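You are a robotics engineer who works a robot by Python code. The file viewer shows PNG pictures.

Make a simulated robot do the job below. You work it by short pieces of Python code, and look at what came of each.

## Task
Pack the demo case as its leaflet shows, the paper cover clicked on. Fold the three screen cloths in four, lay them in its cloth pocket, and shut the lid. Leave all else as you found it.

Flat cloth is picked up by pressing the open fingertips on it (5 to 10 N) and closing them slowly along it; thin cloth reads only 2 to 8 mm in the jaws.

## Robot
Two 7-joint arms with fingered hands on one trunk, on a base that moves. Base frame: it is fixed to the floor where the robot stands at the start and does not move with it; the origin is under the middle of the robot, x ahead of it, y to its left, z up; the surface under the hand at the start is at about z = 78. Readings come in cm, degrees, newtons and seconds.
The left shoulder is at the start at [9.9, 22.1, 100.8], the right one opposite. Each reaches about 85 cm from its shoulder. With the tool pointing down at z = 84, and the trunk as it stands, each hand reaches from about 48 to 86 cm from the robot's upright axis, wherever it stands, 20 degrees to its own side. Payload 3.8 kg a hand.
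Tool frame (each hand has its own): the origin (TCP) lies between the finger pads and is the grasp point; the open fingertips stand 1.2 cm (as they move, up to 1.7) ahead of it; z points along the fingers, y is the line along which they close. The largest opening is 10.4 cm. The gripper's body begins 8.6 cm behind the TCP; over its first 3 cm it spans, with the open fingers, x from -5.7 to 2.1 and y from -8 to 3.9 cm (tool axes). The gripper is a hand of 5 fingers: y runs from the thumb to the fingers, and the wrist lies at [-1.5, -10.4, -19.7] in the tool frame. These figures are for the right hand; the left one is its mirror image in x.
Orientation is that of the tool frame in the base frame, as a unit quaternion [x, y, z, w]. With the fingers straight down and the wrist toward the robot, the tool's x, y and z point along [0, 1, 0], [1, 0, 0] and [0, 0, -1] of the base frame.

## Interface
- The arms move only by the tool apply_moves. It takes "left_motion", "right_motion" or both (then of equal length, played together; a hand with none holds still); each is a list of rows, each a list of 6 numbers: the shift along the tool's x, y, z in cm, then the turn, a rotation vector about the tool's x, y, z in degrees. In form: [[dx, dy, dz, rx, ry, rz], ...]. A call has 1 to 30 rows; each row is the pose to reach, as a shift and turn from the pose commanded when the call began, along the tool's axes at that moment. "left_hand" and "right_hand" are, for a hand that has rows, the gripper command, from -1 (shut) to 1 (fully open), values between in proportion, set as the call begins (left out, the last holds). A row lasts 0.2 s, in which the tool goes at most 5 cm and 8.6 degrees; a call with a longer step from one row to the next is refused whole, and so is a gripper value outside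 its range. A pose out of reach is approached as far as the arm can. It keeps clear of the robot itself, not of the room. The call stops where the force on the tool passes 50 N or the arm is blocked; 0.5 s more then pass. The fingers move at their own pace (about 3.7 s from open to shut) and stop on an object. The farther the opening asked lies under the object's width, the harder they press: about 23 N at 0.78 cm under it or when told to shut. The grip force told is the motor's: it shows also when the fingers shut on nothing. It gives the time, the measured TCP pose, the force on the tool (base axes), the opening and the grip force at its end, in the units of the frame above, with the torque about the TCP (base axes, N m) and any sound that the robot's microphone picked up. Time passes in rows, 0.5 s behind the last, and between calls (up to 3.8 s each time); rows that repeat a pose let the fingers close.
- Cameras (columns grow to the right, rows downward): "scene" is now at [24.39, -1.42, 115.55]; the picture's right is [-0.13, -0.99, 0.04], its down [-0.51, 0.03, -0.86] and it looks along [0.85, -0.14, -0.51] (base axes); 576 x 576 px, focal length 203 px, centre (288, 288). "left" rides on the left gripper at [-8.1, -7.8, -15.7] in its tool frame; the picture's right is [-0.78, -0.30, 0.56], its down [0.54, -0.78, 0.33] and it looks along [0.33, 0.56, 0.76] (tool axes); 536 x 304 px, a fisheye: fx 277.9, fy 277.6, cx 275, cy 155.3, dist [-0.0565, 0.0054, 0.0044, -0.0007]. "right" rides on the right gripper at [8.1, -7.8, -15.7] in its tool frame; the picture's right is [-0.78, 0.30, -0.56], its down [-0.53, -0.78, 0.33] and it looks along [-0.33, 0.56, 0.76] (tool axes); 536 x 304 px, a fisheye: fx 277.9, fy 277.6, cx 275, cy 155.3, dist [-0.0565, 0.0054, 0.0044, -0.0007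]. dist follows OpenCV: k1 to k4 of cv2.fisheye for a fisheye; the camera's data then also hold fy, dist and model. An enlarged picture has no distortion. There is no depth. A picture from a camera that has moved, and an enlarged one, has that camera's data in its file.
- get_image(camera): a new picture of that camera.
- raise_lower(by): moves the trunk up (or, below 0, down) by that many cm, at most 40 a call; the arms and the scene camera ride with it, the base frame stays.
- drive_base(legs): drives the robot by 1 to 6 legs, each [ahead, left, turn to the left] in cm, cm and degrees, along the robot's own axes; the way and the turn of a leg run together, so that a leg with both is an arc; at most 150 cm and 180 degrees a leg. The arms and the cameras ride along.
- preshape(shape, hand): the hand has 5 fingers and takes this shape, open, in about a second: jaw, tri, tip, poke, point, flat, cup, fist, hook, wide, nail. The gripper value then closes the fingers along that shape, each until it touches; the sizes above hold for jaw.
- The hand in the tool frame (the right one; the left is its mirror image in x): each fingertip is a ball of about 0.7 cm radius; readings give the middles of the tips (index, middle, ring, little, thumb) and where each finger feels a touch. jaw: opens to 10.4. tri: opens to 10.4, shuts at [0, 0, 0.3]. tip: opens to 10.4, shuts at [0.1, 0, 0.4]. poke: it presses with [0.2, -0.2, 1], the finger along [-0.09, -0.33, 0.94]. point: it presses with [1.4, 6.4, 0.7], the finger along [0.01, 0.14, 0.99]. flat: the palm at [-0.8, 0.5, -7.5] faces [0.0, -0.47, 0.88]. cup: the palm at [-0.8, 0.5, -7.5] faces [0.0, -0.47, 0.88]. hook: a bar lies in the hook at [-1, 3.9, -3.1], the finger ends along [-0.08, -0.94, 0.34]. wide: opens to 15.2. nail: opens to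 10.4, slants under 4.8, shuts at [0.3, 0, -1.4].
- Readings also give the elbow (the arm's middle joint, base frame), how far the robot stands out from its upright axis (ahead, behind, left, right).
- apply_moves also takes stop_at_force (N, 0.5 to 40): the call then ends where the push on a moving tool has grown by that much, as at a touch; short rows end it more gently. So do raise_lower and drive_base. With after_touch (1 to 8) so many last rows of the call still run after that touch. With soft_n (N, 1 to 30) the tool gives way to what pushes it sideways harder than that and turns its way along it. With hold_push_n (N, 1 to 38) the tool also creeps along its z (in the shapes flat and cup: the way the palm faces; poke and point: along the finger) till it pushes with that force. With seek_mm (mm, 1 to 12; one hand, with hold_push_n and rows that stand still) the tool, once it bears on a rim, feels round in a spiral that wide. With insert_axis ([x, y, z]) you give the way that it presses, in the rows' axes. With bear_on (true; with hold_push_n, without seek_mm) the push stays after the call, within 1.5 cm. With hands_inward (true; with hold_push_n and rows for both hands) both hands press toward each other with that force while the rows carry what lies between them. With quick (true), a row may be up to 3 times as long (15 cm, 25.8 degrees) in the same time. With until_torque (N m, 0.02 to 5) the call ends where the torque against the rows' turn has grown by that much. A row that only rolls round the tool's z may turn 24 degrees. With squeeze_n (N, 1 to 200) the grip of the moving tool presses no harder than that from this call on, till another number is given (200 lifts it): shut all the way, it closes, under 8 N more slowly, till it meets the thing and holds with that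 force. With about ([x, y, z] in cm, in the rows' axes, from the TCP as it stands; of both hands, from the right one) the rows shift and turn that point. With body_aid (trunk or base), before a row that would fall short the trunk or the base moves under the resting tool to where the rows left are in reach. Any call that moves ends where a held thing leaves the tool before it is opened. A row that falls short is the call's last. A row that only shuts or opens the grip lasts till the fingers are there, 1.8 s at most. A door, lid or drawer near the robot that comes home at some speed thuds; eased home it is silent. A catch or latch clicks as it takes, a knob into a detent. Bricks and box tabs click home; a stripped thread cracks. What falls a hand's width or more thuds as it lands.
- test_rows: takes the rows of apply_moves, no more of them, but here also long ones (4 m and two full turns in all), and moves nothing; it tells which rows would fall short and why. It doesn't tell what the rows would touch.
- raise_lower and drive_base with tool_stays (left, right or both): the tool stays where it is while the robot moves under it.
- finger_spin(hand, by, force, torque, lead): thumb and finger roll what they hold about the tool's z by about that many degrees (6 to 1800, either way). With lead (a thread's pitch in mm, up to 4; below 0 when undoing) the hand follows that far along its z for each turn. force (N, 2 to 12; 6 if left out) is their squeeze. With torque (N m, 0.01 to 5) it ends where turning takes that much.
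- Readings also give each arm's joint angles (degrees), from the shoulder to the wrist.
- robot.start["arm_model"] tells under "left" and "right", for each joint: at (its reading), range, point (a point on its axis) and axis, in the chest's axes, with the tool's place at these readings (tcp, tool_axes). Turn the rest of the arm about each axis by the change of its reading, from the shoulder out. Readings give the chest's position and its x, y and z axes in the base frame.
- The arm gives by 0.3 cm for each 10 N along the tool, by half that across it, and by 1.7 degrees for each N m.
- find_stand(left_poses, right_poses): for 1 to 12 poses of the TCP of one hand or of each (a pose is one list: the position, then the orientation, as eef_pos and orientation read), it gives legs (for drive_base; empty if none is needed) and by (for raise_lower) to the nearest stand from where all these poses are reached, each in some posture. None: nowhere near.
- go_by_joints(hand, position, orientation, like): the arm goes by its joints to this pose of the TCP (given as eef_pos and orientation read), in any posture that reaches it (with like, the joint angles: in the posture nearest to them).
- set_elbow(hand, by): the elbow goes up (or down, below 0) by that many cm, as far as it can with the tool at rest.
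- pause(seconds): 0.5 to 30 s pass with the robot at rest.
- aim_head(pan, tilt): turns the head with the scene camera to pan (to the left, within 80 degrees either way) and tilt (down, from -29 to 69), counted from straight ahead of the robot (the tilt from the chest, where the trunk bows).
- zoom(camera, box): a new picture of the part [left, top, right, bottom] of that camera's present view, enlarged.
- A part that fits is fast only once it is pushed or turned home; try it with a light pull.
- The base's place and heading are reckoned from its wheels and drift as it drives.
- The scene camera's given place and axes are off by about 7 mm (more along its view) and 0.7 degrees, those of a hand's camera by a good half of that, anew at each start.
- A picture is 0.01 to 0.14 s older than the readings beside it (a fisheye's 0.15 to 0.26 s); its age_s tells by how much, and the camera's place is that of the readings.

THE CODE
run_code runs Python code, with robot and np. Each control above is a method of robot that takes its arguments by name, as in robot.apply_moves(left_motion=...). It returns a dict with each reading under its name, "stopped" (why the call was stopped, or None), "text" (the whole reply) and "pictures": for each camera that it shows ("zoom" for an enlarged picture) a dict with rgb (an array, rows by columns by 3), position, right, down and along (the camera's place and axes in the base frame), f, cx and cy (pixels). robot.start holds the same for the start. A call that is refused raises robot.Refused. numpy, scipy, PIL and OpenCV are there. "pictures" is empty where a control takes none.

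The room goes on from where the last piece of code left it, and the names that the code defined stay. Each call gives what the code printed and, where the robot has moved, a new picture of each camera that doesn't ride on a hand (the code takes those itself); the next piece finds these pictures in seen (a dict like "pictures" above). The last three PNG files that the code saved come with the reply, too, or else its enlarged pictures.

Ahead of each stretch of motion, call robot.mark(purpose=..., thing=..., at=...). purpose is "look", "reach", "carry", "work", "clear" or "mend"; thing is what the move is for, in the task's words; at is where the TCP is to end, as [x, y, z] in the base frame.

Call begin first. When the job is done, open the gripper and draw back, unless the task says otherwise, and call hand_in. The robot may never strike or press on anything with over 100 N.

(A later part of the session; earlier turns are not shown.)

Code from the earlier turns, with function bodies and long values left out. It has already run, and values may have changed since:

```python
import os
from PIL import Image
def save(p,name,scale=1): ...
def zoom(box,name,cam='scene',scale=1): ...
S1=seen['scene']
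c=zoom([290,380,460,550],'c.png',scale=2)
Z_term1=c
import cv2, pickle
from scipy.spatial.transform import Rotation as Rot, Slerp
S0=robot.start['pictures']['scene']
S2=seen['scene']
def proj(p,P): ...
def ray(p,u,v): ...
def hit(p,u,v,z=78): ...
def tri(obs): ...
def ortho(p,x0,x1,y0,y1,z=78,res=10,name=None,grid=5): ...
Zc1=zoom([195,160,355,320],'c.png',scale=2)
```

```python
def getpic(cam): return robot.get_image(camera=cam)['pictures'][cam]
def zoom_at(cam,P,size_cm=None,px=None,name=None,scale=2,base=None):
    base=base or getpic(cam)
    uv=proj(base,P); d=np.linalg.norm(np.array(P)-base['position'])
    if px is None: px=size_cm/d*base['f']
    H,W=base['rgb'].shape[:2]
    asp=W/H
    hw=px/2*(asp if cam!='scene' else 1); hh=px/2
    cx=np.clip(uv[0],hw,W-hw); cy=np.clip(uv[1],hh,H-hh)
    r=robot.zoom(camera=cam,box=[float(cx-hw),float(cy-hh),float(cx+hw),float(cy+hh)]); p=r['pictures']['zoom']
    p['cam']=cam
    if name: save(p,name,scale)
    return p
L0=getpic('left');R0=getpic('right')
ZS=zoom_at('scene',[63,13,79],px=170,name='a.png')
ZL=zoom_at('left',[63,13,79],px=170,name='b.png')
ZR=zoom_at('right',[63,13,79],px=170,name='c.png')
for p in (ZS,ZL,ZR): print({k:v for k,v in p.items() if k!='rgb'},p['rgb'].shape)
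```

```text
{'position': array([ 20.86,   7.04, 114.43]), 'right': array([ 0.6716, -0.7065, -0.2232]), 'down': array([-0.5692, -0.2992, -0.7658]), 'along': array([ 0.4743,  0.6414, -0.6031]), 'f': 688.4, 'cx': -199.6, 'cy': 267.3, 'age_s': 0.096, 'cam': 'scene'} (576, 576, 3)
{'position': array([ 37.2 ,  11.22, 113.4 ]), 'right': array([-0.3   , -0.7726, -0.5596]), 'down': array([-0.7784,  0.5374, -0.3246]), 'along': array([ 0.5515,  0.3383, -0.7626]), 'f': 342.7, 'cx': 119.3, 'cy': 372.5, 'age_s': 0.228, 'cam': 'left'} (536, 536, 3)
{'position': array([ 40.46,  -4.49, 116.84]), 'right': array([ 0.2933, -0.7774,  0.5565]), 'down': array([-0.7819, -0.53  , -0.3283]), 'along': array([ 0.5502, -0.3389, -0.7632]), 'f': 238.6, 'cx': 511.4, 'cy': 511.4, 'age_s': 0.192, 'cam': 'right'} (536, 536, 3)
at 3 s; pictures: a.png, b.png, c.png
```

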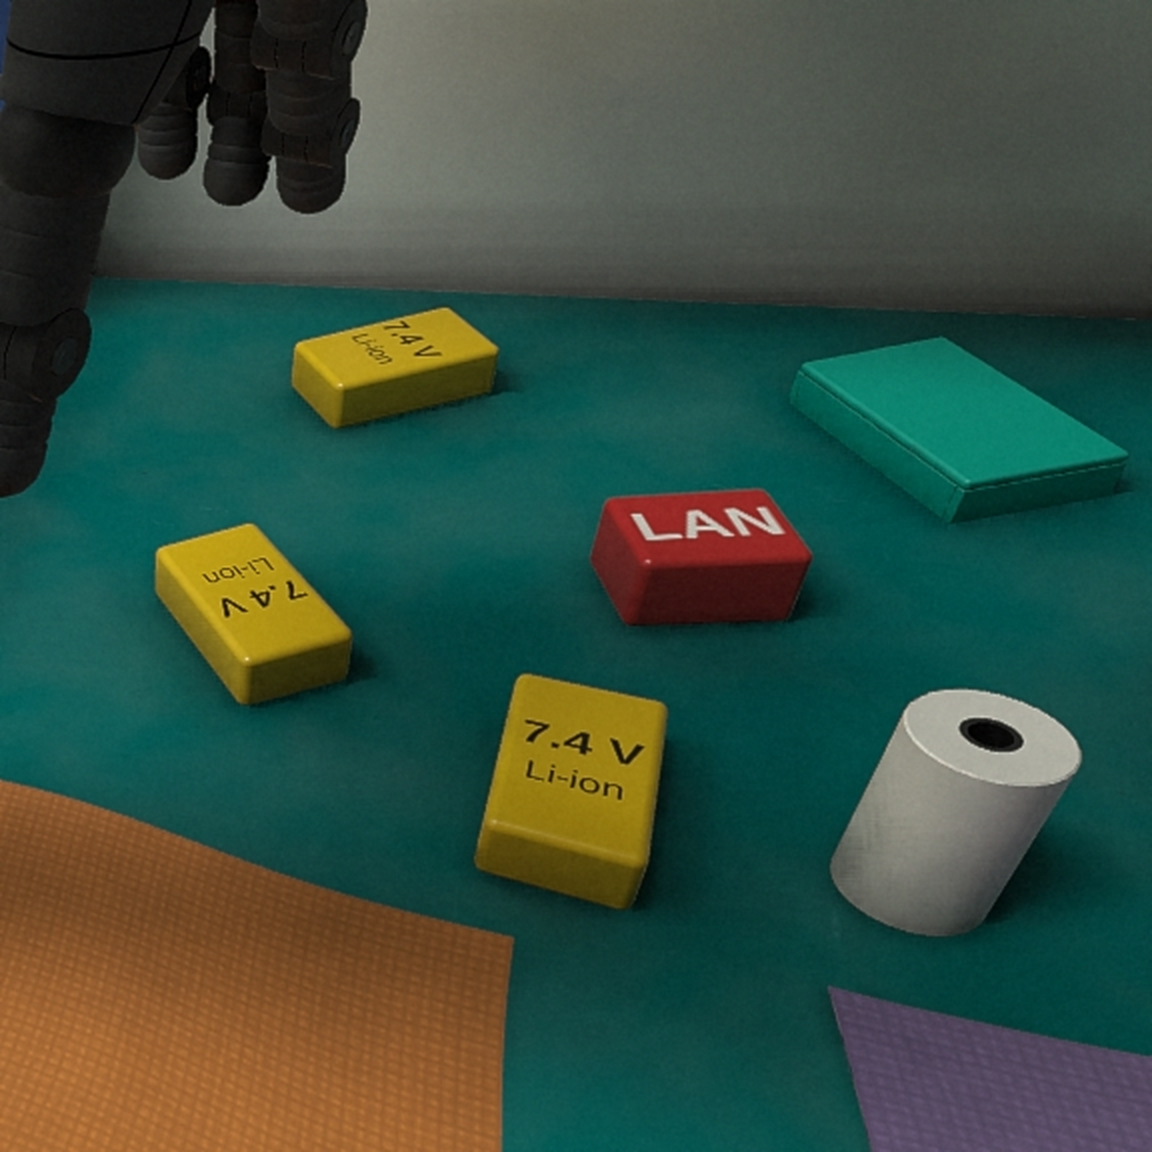

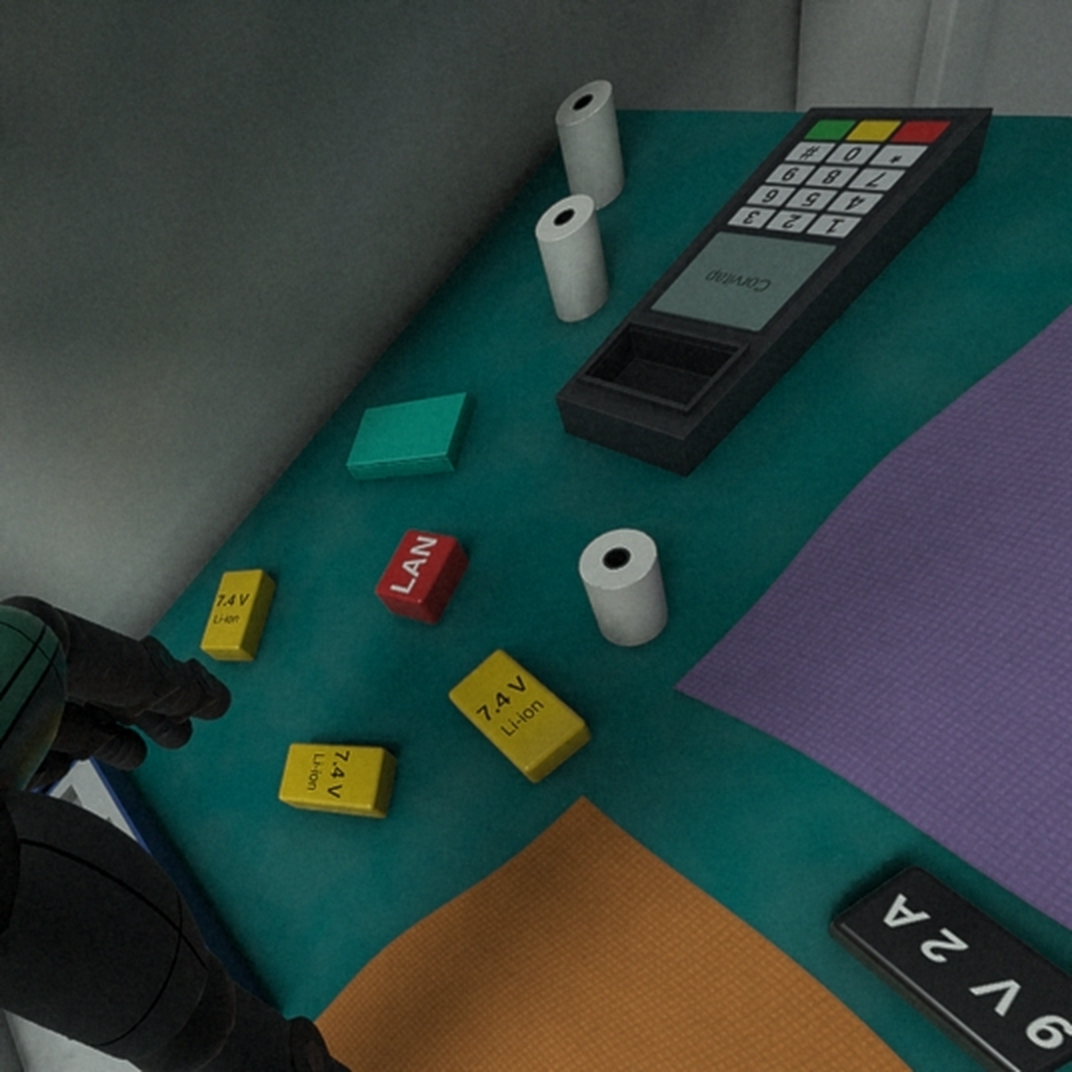

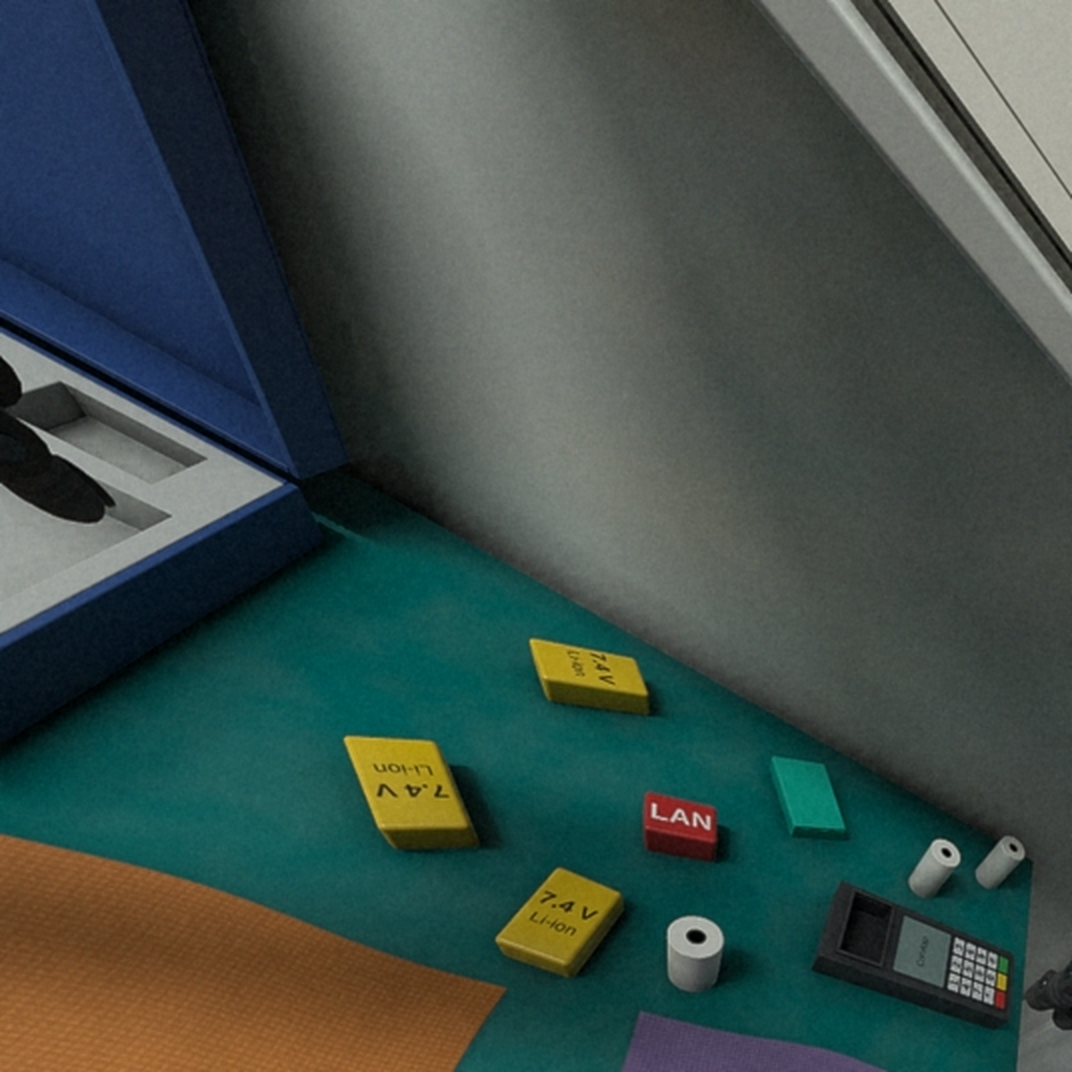

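```python
a=zoom([100,290,386,576],'a.png',scale=2)
b=zoom([0,150,260,410],'b.png',scale=2)
c=zoom([40,80,160,200],'c.png',scale=1)
```

```text
at 3 s; pictures: a.png, b.png, c.png
```

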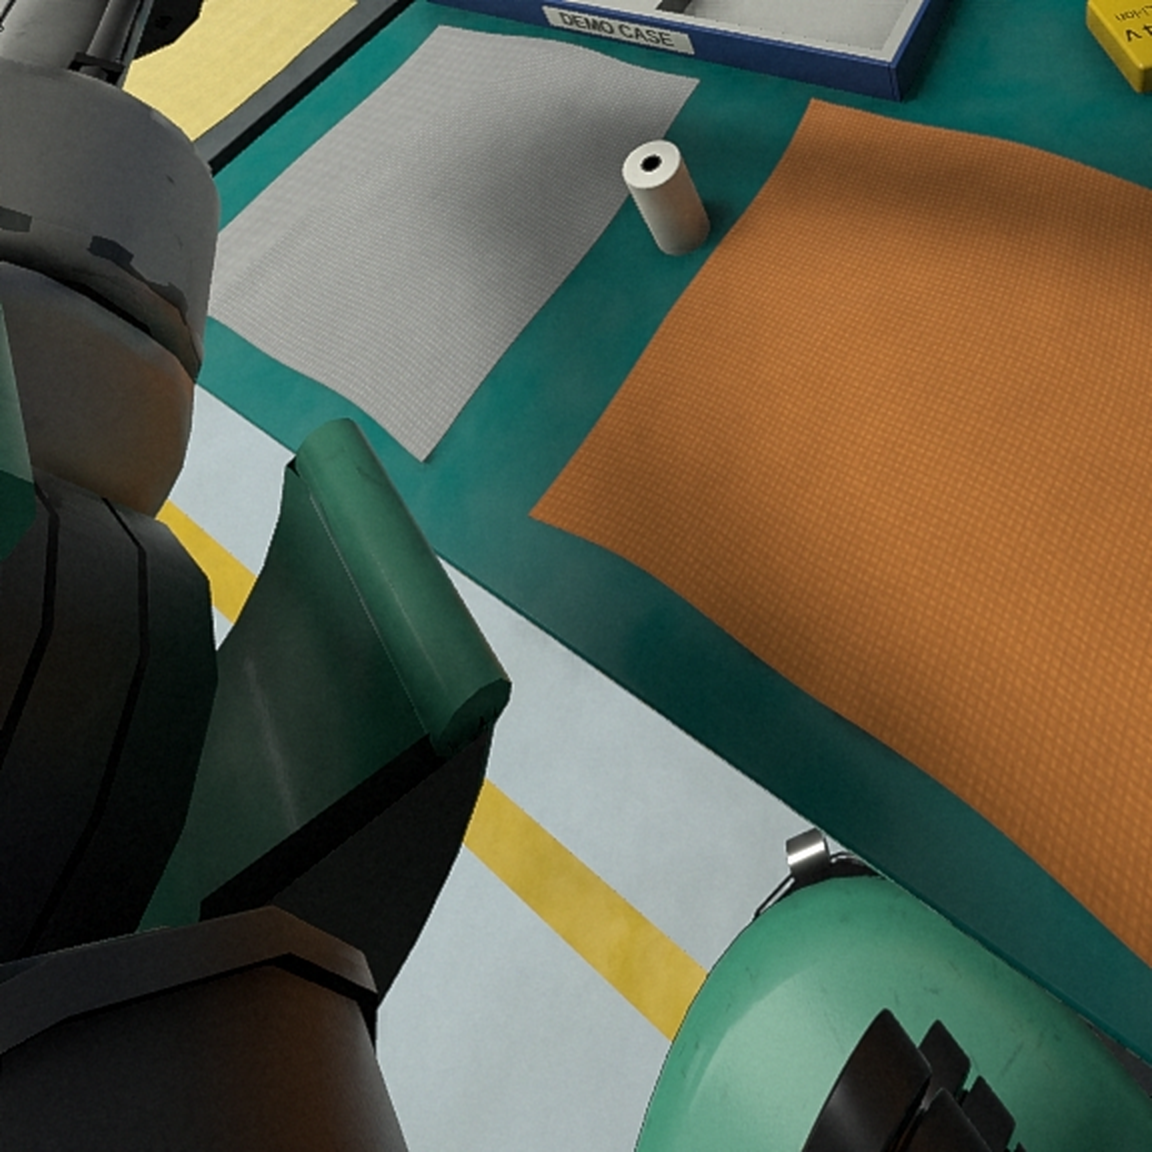

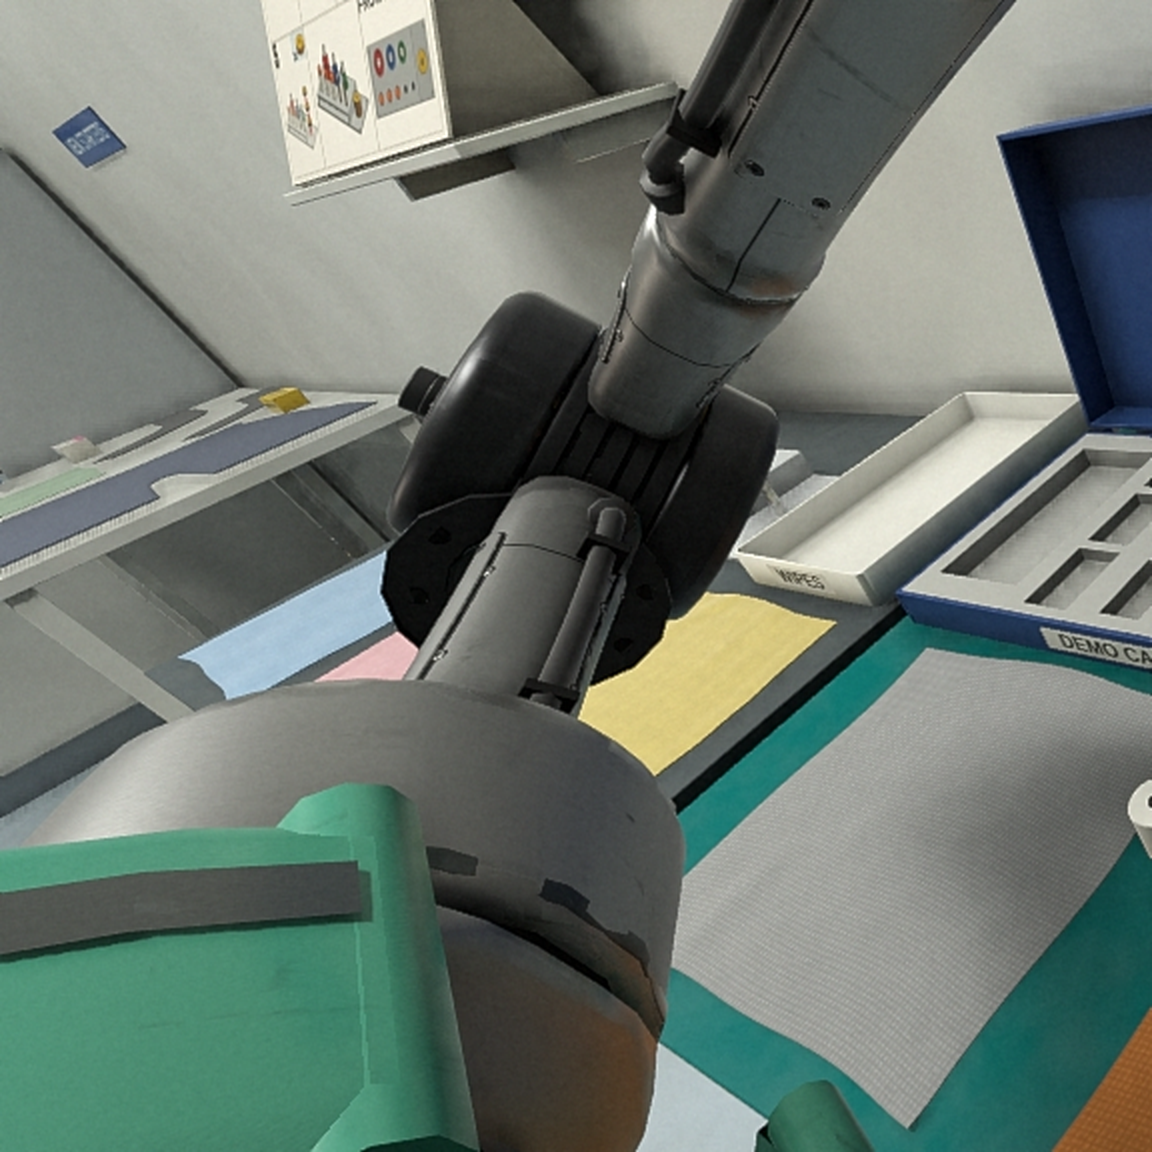

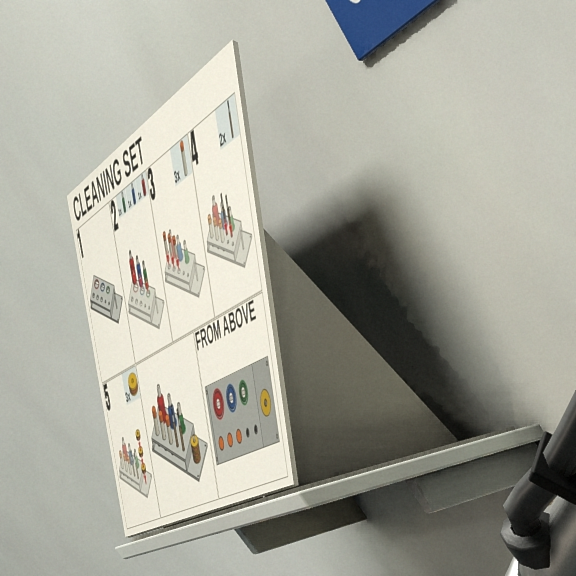

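```python
from scipy.optimize import least_squares
Z_term1['cam']='scene'; Zc1['cam']='scene'
for p in (S0,S1,S2): p['cam']='scene'
L0['cam']='left';R0['cam']='right'
def corr(p,e):
    """e: 3 shift (cm, camera axes) + 3 rot (deg, camera axes)"""
    q=dict(p); A=np.stack([p['right'],p['down'],p['along']],1)
    U,_,Vt=np.linalg.svd(A); A=U@Vt
    q['position']=p['position']+A@np.asarray(e[:3]); B=A@Rot.from_rotvec(np.radians(e[3:6])).as_matrix()
    q['right'],q['down'],q['along']=B[:,0],B[:,1],B[:,2]; return q
# hand-camera zooms on own fingertips
def tipsW(r,h):
    R=Rot.from_quat(r[h+'_orientation']).as_matrix(); return np.array(r[h+'_eef_pos'])+np.array(r[h+'_fingertips'])@R.T
st=robot.start
TL=tipsW(st,'left');TR=tipsW(st,'right')
def draw_tips(p,T,name,scale=2,rad=0.7,e=None):
    q=corr(p,e) if e is not None else p
    im=cv2.resize(p['rgb'],None,fx=scale,fy=scale,interpolation=cv2.INTER_CUBIC)
    im=np.clip(255*(im/255.)**0.6,0,255).astype(np.uint8)
    for t in T:
        d=t-q['position']; D=np.linalg.norm(d); d/=D
        a=np.cross(d,[0,0,1.]);a/=np.linalg.norm(a);b=np.cross(d,a)
        th=np.linspace(0,2*np.pi,24,endpoint=False)
        pts=proj(q,t+rad*(np.outer(np.cos(th),a)+np.outer(np.sin(th),b)))*scale
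        for u,v in pts:
            if np.isfinite(u): cv2.circle(im,(int(u),int(v)),1,(255,0,0),-1)
    Image.fromarray(im).save(name)
ZLt=zoom_at('left',np.array(st['left_eef_pos'])+[-1.5,0,0],px=215)
ZRt=zoom_at('right',np.array(st['right_eef_pos'])+[-1.5,0,0],px=215)
ZSt=zoom_at('scene',np.array(st['left_eef_pos'])+[-1.5,0,0],px=110)
draw_tips(ZLt,TL,'a.png');draw_tips(ZRt,TR,'b.png');draw_tips(ZSt,TL,'c.png')
```

```text
at 3 s; pictures: a.png, b.png, c.png
```

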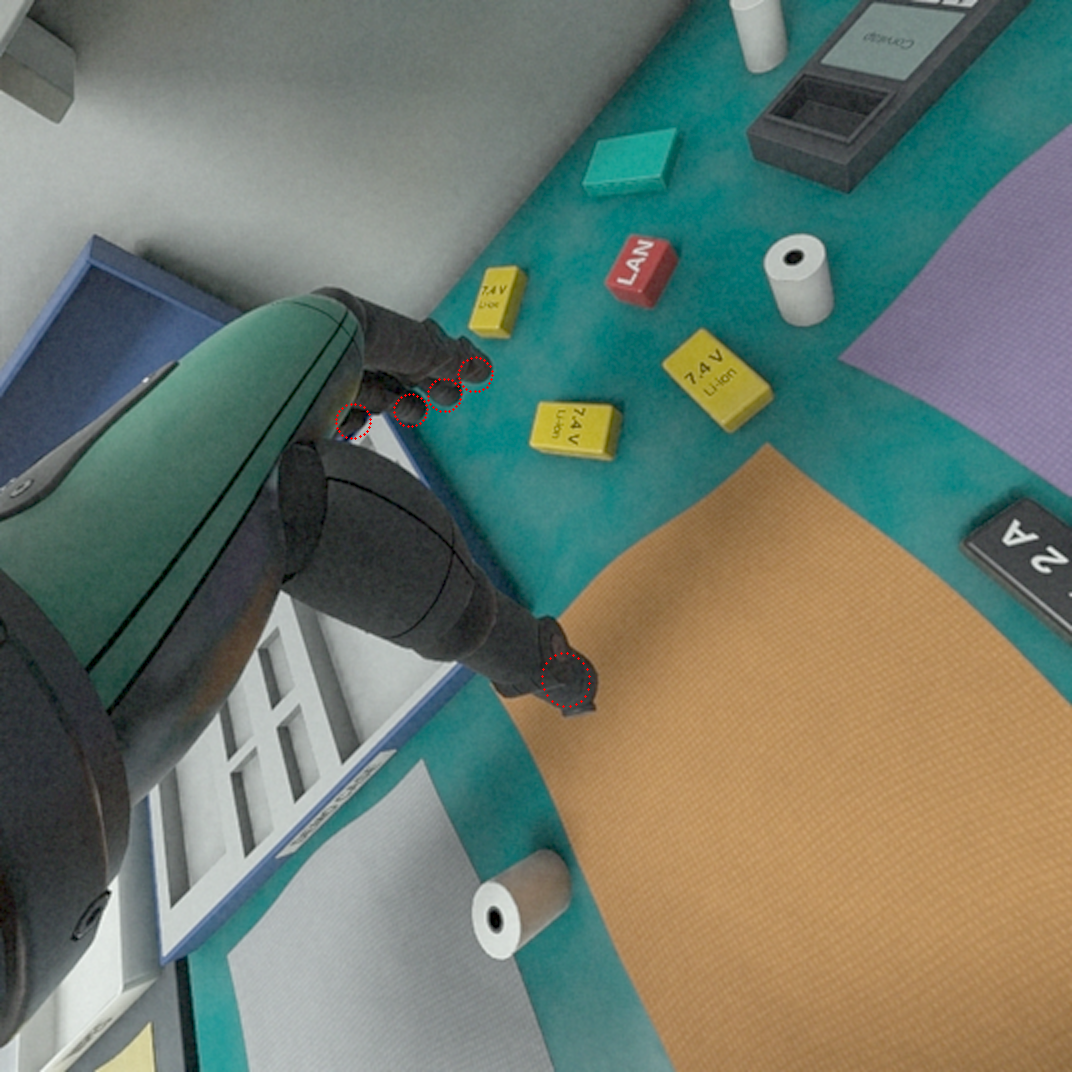

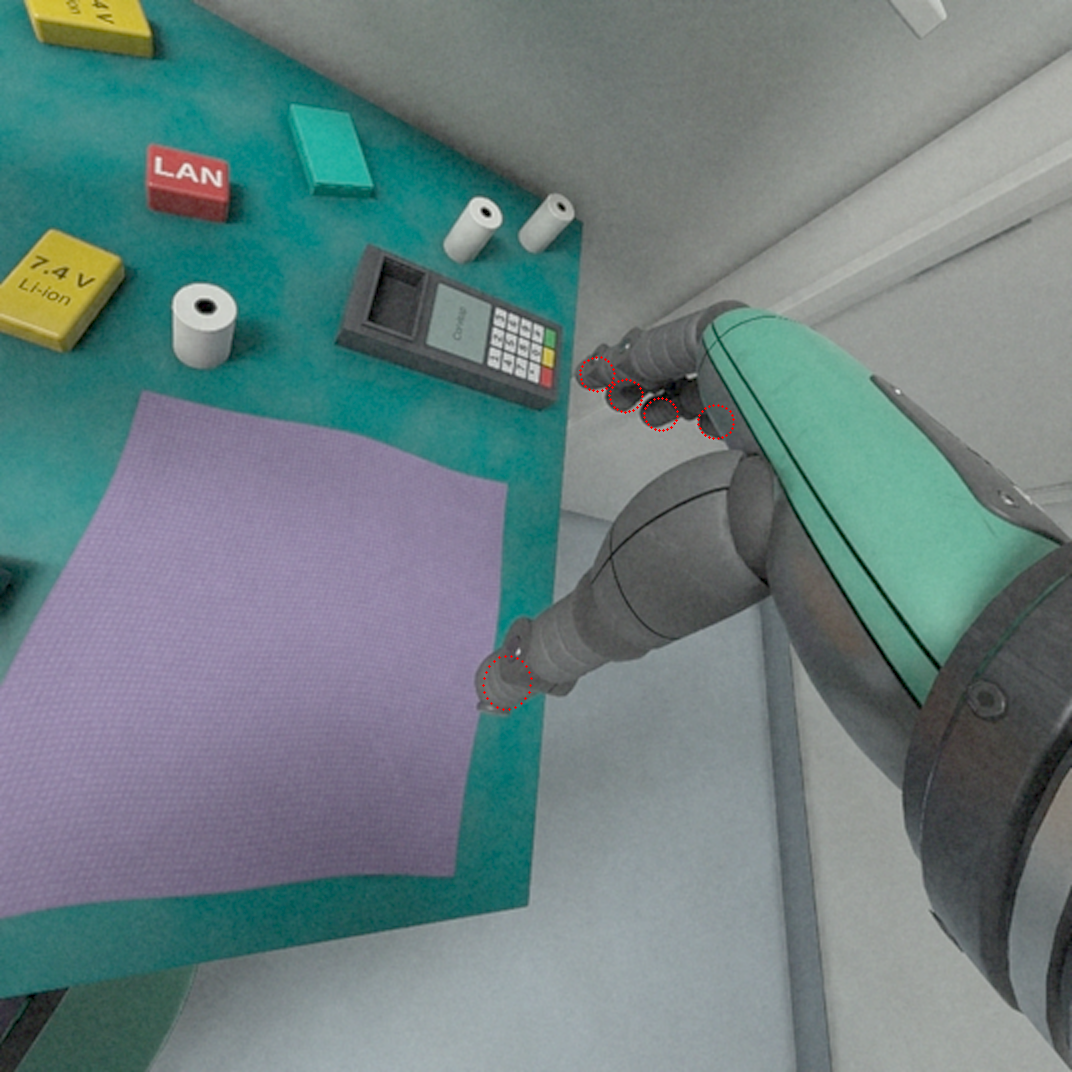

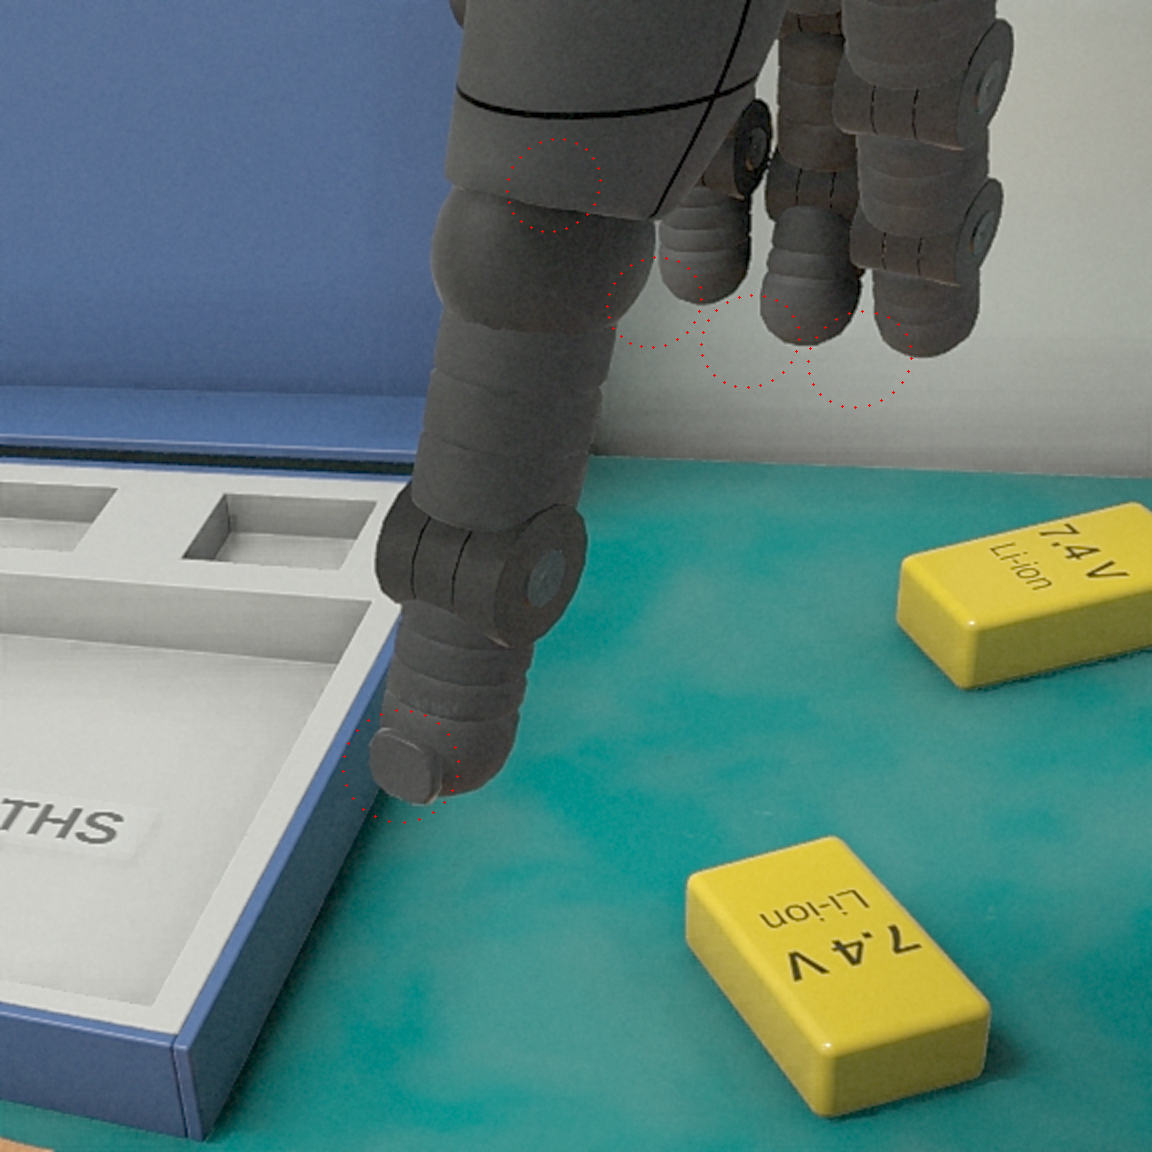

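```python
def side(names,out):
    ims=[Image.open(n) for n in names]; W=sum(i.width for i in ims);H=max(i.height for i in ims)
    o=Image.new('RGB',(W,H));x=0
    for i in ims: o.paste(i,(x,0));x+=i.width
    o.save(out)
os.makedirs('tmp',exist_ok=True)
ZLf=zoom_at('left',TL[1],px=40);ZLh=zoom_at('left',TL[4],px=40)
ZRf=zoom_at('right',TR[1],px=40);ZRh=zoom_at('right',TR[4],px=40)
draw_tips(ZLf,TL,'tmp/1.png',1);draw_tips(ZLh,TL,'tmp/2.png',1);draw_tips(ZRf,TR,'tmp/3.png',1);draw_tips(ZRh,TR,'tmp/4.png',1)
side(['tmp/1.png','tmp/2.png'],'a.png');side(['tmp/3.png','tmp/4.png'],'b.png')
for p,T in ((ZLf,TL[:3]),(ZLh,TL[4:]),(ZRf,TR[:3]),(ZRh,TR[4:])): print(proj(p,T).round(1),p['f'])
ZSs=zoom([340,0,576,236],'c.png',scale=2); ZSs['cam']='scene'
```

```text
[[388.2 191.6]
 [272.5 268.2]
 [146.4 325. ]] 1999.6
[[255.1 261.5]] 1816.3
[[155.8 187. ]
 [263.8 268.2]
 [394.2 337.4]] 1999.6
[[279.5 270.5]] 1825.4
at 3 s; pictures: a.png, b.png, c.png
```

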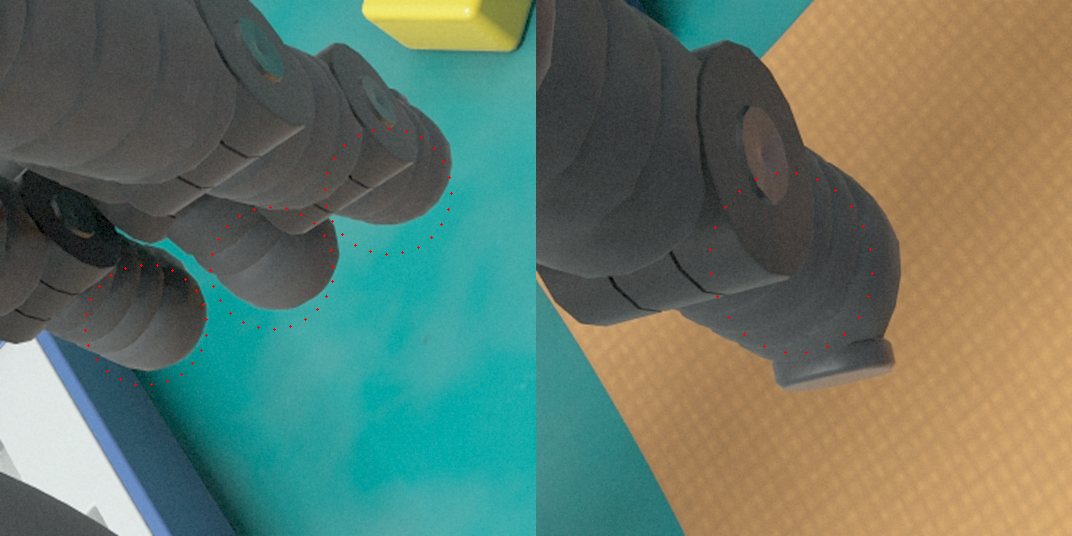

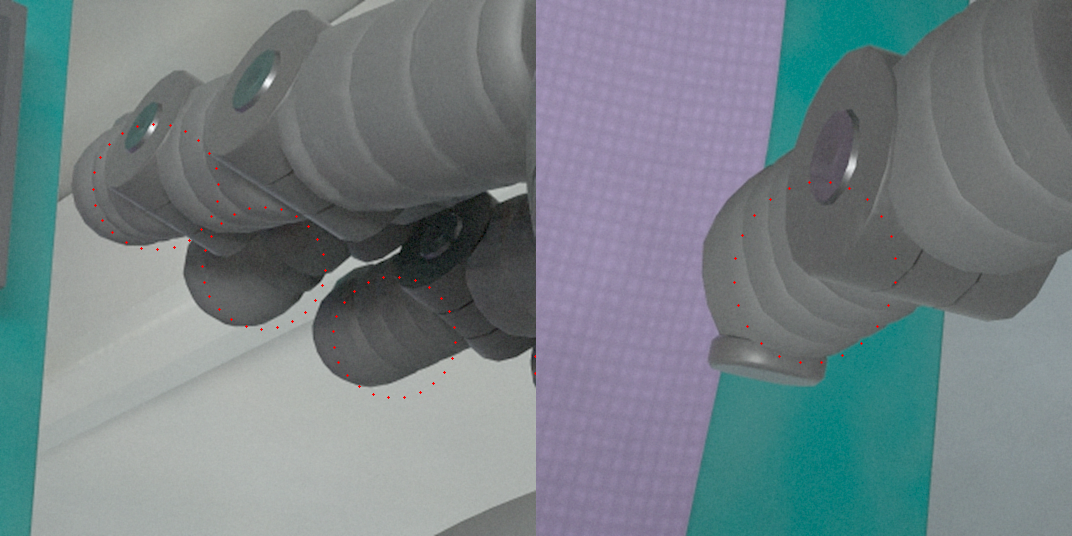

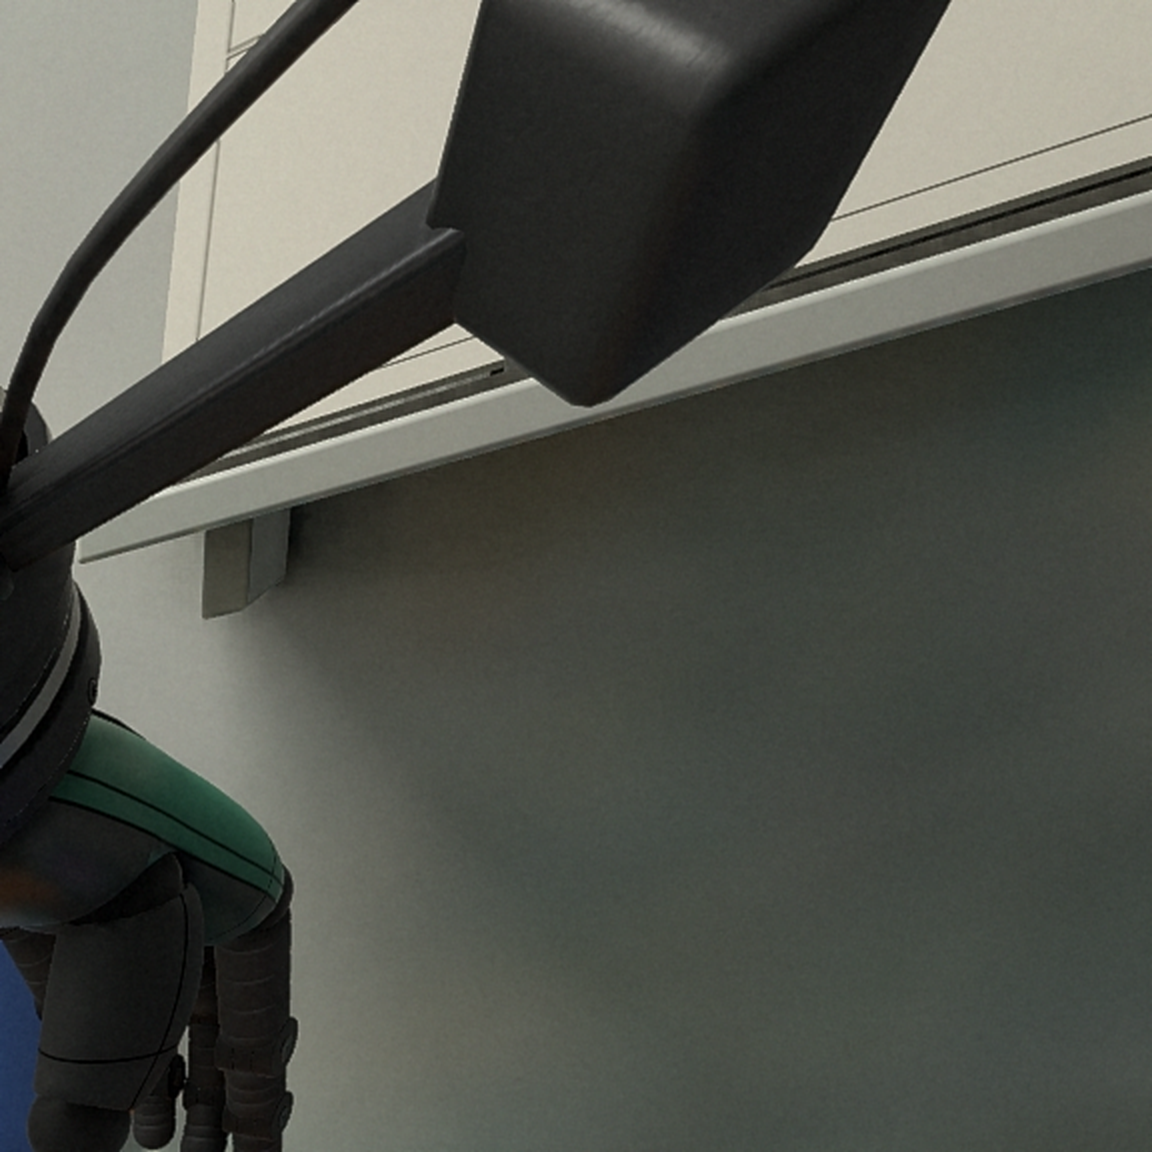

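```python
for p in (ZS,ZSt): p['cam']='scene'
obs=[]
def O(name,p,u,v,s=2,sig=0.7): obs.append((name,p,u/s,v/s,sig))
for n,u,v in [('or_fr',514,938),('pu_fl',829,987),('rA',992,735),('cv_far',941,338),('cv_left',804,364),('cv_right',1127,455),('cv_near',967,487)]: O(n,ZS,u,v)
for n,u,v in [('or_fr',584,796),('pu_fl',676,688),('rA',616,559),('rB',564,217),('rC',583,102),('cv_far',365,408),('cv_left',346,464),('cv_near',452,455),('cv_right',468,393),('t_fl',557,396),('t_nl',686,438),('t_nr',992,108),('t_fr',808,109),('s_fl',651,309),('s_nl',759,331),('s_nr',836,243),('s_fr',718,233),('tb_nl',687,476)]: O(n,ZL,u,v)
for n,u,v in [('or_fr',506,988),('pu_fl',640,1011),('rA',696,936),('rB',945,852),('rC',1013,847),('cv_far',824,763),('cv_left',771,756),('cv_near',793,826),('cv_right',844,829)]: O(n,ZR,u,v)
for n,u,v in [('rA',167,886),('rB',466,286),('rC',577,174),('cv_far',106,296),('cv_left',17,353),('cv_near',142,475),('cv_right',235,408),('t_fl',317,531),('t_nl',424,792),('t_nr',1047,682),('t_fr',842,450),('s_fl',511,527),('s_nl',613,715),('s_nr',775,686),('s_fr',652,506),('tb_nl',427,899),('tab_fr',635,193)]: O(n,Z_term1,u,v)
for n,u,v in [('or_fr',768,443),('pu_fl',840,358),('rA',794,258),('rD',494,919),('gr_fr',422,759),('gr_fl',227,956),('case_tfl',163,964),('lid_tr',94,236)]: O(n,ZLt,u,v)
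for n,u,v in [('pu_fl',143,391),('pu_fr',508,484),('pu_nr',455,877),('tab_nr',528,906),('tab_fr',582,221),('rA',205,306),('rB',485,209),('rC',562,206),('s_fl',439,283),('s_nl',425,343),('s_nr',481,365),('s_fr',492,306)]: O(n,ZRt,u,v)
Za=zoom([100,290,386,576],'tmp/a.png'); Za['cam']='scene'
for n,u,v in [('rD',652,162),('gr_fr',700,79),('gr_fl',440,26),('gr_nr',425,462),('or_nl',528,515),('or_fl',812,98)]: O(n,Za,u,v)
for n,u,v in [('gr_fr',570,1079),('gr_fl',103,980),('or_fl',766,1112),('case_tfl',50,891),('lid_tl',216,150)]: O(n,Zc1,u,v)
for n,u,v in [('or_fr',192.5,397),('pu_fl',229,381),('pu_fr',335.5,349),('pu_nr',433.5,475.5),('tab_nr',473.5,473.5),('rA',232,344.5),('rB',274.5,290),('rC',289.5,278.5)]: O(n,S0,u,v,1,0.7)
tipobs=[(ZLf,TL[0],388,162,'left',5),(ZLf,TL[1],278,250,'left',5),(ZLf,TL[2],148,311,'left',5),(ZLh,TL[4],265,263,'left',7),
 (ZRf,TR[0],135,183,'right',5),(ZRf,TR[1],245,265,'right',5),(ZRf,TR[2],373,326,'right',5),(ZRh,TR[4],267,264,'right',7),
 (ZSt,TL[0],463,152.5,'left',2),(ZSt,TL[1],405,148,'left',2),(ZSt,TL[2],352,129,'left',2),(ZSt,TL[4],225.5,367.5,'left',3)]
names=sorted(set(o[0] for o in obs))
onplane={'or_fr':.15,'pu_fl':.15,'pu_fr':.15,'pu_nr':.15,'gr_fr':.15,'gr_fl':.15,'gr_nr':.15,'or_nl':.15,'or_fl':.15,'tab_nr':0,'tab_fr':0,'tb_nl':0}
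X0={}
for n in names:
    oo=[(o[1],o[2],o[3]) for o in obs if o[0]==n]
    X0[n]=hit(*oo[0],78) if n in onplane else (tri(oo)[0] if len(oo)>1 else hit(*oo[0],105))
tcp0={h:np.array(st[h+'_eef_pos']) for h in('left','right')}
def armmove(p,a,h):
    q=dict(p);R=Rot.from_rotvec(np.radians(a[3:])).as_matrix()
    q['position']=tcp0[h]+R@(p['position']-tcp0[h])+a[:3]
    for k in('right','down','along'): q[k]=R@p[k]
    return q
def unpack(x):
    E={'scene':x[0:6],'left':x[6:12],'right':x[12:18]};A={'left':x[18:24],'right':x[24:30]}
    return E,A,x[30],{n:x[31+3*i:34+3*i] for i,n in enumerate(names)}
def camq(p,E,A):
    q=corr(p,E[p['cam']])
    return armmove(q,A[p['cam']],p['cam']) if p['cam']!='scene' else q
def res(x):
    E,A,z0,X=unpack(x);r=[];cache={}
    for n,p,u,v,s in obs:
        if id(p) not in cache: cache[id(p)]=camq(p,E,A)
        r+=list((proj(cache[id(p)],X[n])-[u,v])/s)
    for p,T,u,v,h,s in tipobs:
        a=A[h];Tw=tcp0[h]+Rot.from_rotvec(np.radians(a[3:])).apply(T-tcp0[h])+a[:3]
        r+=list((proj(camq(p,E,A),Tw)-[u,v])/s)
    r+=list(E['scene']/[.5,.5,.8,.5,.5,.5]);r+=list(E['left']/[.25,.25,.4,.3,.3,.3]);r+=list(E['right']/[.25,.25,.4,.3,.3,.3])
    for h in A: r+=list(A[h]/[.25,.25,.25,.3,.3,.3])
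    r.append((z0-78)/1.0)
    for n in names:
        if n in onplane: r.append((X[n][2]-z0-onplane[n])/0.06)
        r+=list((X[n]-X0[n])/100)
    return np.array(r)
x0=np.concatenate([np.zeros(30),[78],np.concatenate([X0[n] for n in names])])
sol=least_squares(res,x0,loss='soft_l1')
E,A,z0,X=unpack(sol.x)
np.set_printoptions(precision=2,suppress=True,linewidth=160)
print(E,A,z0)
rr=res(sol.x); print('rms',np.sqrt(np.mean(rr[:2*len(obs)]**2)), rr[2*len(obs):2*len(obs)+24])
for i,o in enumerate(obs):
    if np.abs(rr[2*i:2*i+2]).max()>1.8: print('big',o[0],o[1]['cam'],rr[2*i:2*i+2])
for n in names: print(n,X[n])
C=np.linalg.inv(sol.jac.T@sol.jac);print(np.sqrt(np.diag(C))[:31])
```

```text
{'scene': array([ 0.13,  0.22,  1.32,  0.16, -0.41, -0.29]), 'left': array([-0.02,  0.25,  0.45,  0.1 , -0.06,  0.12]), 'right': array([ 0.11,  0.06, -0.06,  0.03,  0.23,  0.15])} {'left': array([ 0.28, -0.  ,  0.15, -0.05, -0.25, -0.07]), 'right': array([-0.  ,  0.25, -0.09, -0.01, -0.06,  0.14])} 77.97730754903297
rms 0.5435681945928876 [ 0.46  1.6  -1.11 -0.16 -0.8  -0.65  0.5   0.01  0.39 -0.08  0.01 -0.31  0.45  1.22 -0.67 -0.31 -0.05  2.26 -0.07  0.18  1.2  -0.11 -0.48 -0.49]
big cv_near left [-2.89 -0.17]
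big s_nr left [1.06 2.01]
big s_nr right [ 0.74 -1.81]
case_tfl [34.57 71.43 80.68]
cv_far [79.83  8.14 79.36]
cv_left [75.96 11.22 79.77]
cv_near [71.05  6.14 79.58]
cv_right [74.32  3.01 79.61]
gr_fl [33.51 66.66 78.13]
gr_fr [40.74 42.88 78.13]
gr_nr [16.68 35.94 78.13]
lid_tl [ 61.51  81.12 104.51]
lid_tr [ 73.24  37.74 105.  ]
or_fl [43.33 35.52 78.13]
or_fr [48.87 11.17 78.12]
or_nl [18.71 30.1  78.13]
pu_fl [51.31  5.15 78.15]
pu_fr [ 57.99 -18.84  78.12]
pu_nr [ 33.75 -25.34  78.12]
rA [55.55  4.44 83.68]
rB [76.01 -5.44 83.65]
rC [ 83.22 -10.96  83.5 ]
rD [32.31 35.25 83.68]
s_fl [69.08 -5.58 80.88]
s_fr [ 70.64 -10.17  80.65]
s_nl [63.3  -7.11 81.08]
s_nr [ 64.79 -11.69  80.96]
t_fl [67.92  0.43 81.17]
t_fr [ 73.91 -17.04  80.41]
t_nl [60.62 -1.82 81.13]
t_nr [ 66.08 -19.07  80.71]
tab_fr [ 90.7  -15.07  77.98]
tab_nr [ 33.29 -31.32  77.98]
tb_nl [60.8  -1.82 77.97]
[0.14 0.14 0.1  0.2  0.15 0.07 0.08 0.1  0.09 0.24 0.21 0.2  0.11 0.09 0.12 0.22 0.27 0.23 0.18 0.16 0.17 0.22 0.28 0.21 0.17 0.18 0.16 0.25 0.24 0.23 0.29]
at 3 s; pictures: a.png
```

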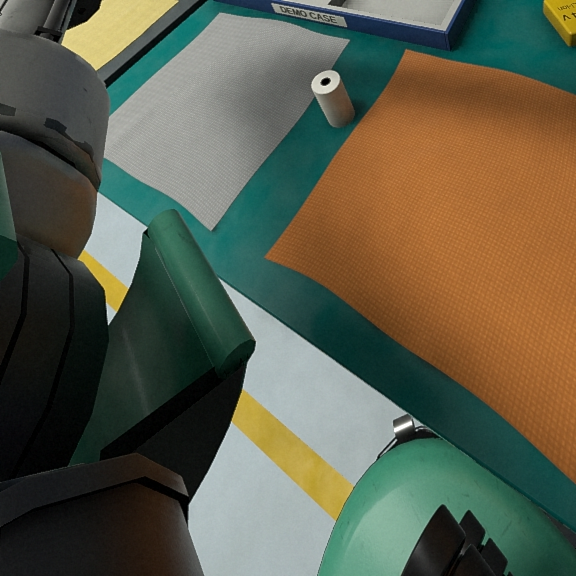

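```python
EC={k:v.copy() for k,v in E.items()}
A0={k:v.copy() for k,v in A.items()}
# W (table) frame: P_W = Rz(-BW[2]) (P_base - BW[:2])
BW=np.array([0.,0.,15.8])
def Rz(d): return Rot.from_euler('z',d,degrees=True).as_matrix()
def b2w(P,bw=None):
    bw=BW if bw is None else bw
    return (np.asarray(P,float)-[bw[0],bw[1],0])@Rz(bw[2])
def w2b(P,bw=None):
    bw=BW if bw is None else bw
    return np.asarray(P,float)@Rz(bw[2]).T+[bw[0],bw[1],0]
def toW(q,bw=None):
    bw=BW if bw is None else bw
    q=dict(q);q['position']=b2w(q['position'],bw)
    for k in('right','down','along'): q[k]=q[k]@Rz(bw[2])
    return q
def W0(p): return toW(camq(p,EC,A0))
for n in names: print(n,b2w(X[n]))
Zc2=zoom([205,230,305,330],'tmp/a.png');Zc2['cam']='scene'
Zc3=zoom([258,225,358,325],'tmp/a.png');Zc3['cam']='scene'
ortho(W0(Zc1),48,82,14,66,z=81,res=22,name='a.png',grid=2)
ortho(W0(Zc2),48,82,14,66,z=81,res=22,name='b.png',grid=2)
ortho(W0(ZLt),20,90,-10,70,z=81,res=14,name='c.png',grid=5)
```

```text
case_tfl [52.71 59.32 80.68]
cv_far [ 79.03 -13.9   79.36]
cv_left [76.15 -9.89 79.77]
cv_near [ 70.04 -13.44  79.58]
cv_right [ 72.33 -17.34  79.61]
gr_fl [50.4  55.01 78.13]
gr_fr [50.88 30.16 78.13]
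gr_nr [25.83 30.04 78.13]
lid_tl [ 81.28  61.31 104.51]
lid_tr [ 80.75  16.38 105.  ]
or_fl [51.36 22.38 78.13]
or_fr [50.06 -2.56 78.12]
or_nl [26.2  23.87 78.13]
pu_fl [50.77 -9.01 78.15]
pu_fr [ 50.67 -33.92  78.12]
pu_nr [ 25.57 -33.57  78.12]
rA [ 54.66 -10.85  83.68]
rB [ 71.66 -25.93  83.65]
rC [ 77.09 -33.21  83.5 ]
rD [40.69 25.12 83.68]
s_fl [ 64.95 -24.17  80.88]
s_fr [ 65.21 -29.02  80.65]
s_nl [ 58.98 -24.07  81.08]
s_nr [ 59.16 -28.89  80.96]
t_fl [ 65.47 -18.08  81.17]
t_fr [ 66.47 -36.52  80.41]
t_nl [ 57.84 -18.25  81.13]
t_nr [ 58.39 -36.34  80.71]
tab_fr [ 83.17 -39.19  77.98]
tab_nr [ 23.5  -39.2   77.98]
tb_nl [ 58.01 -18.3   77.97]
at 3 s; pictures: a.png, b.png, c.png
```

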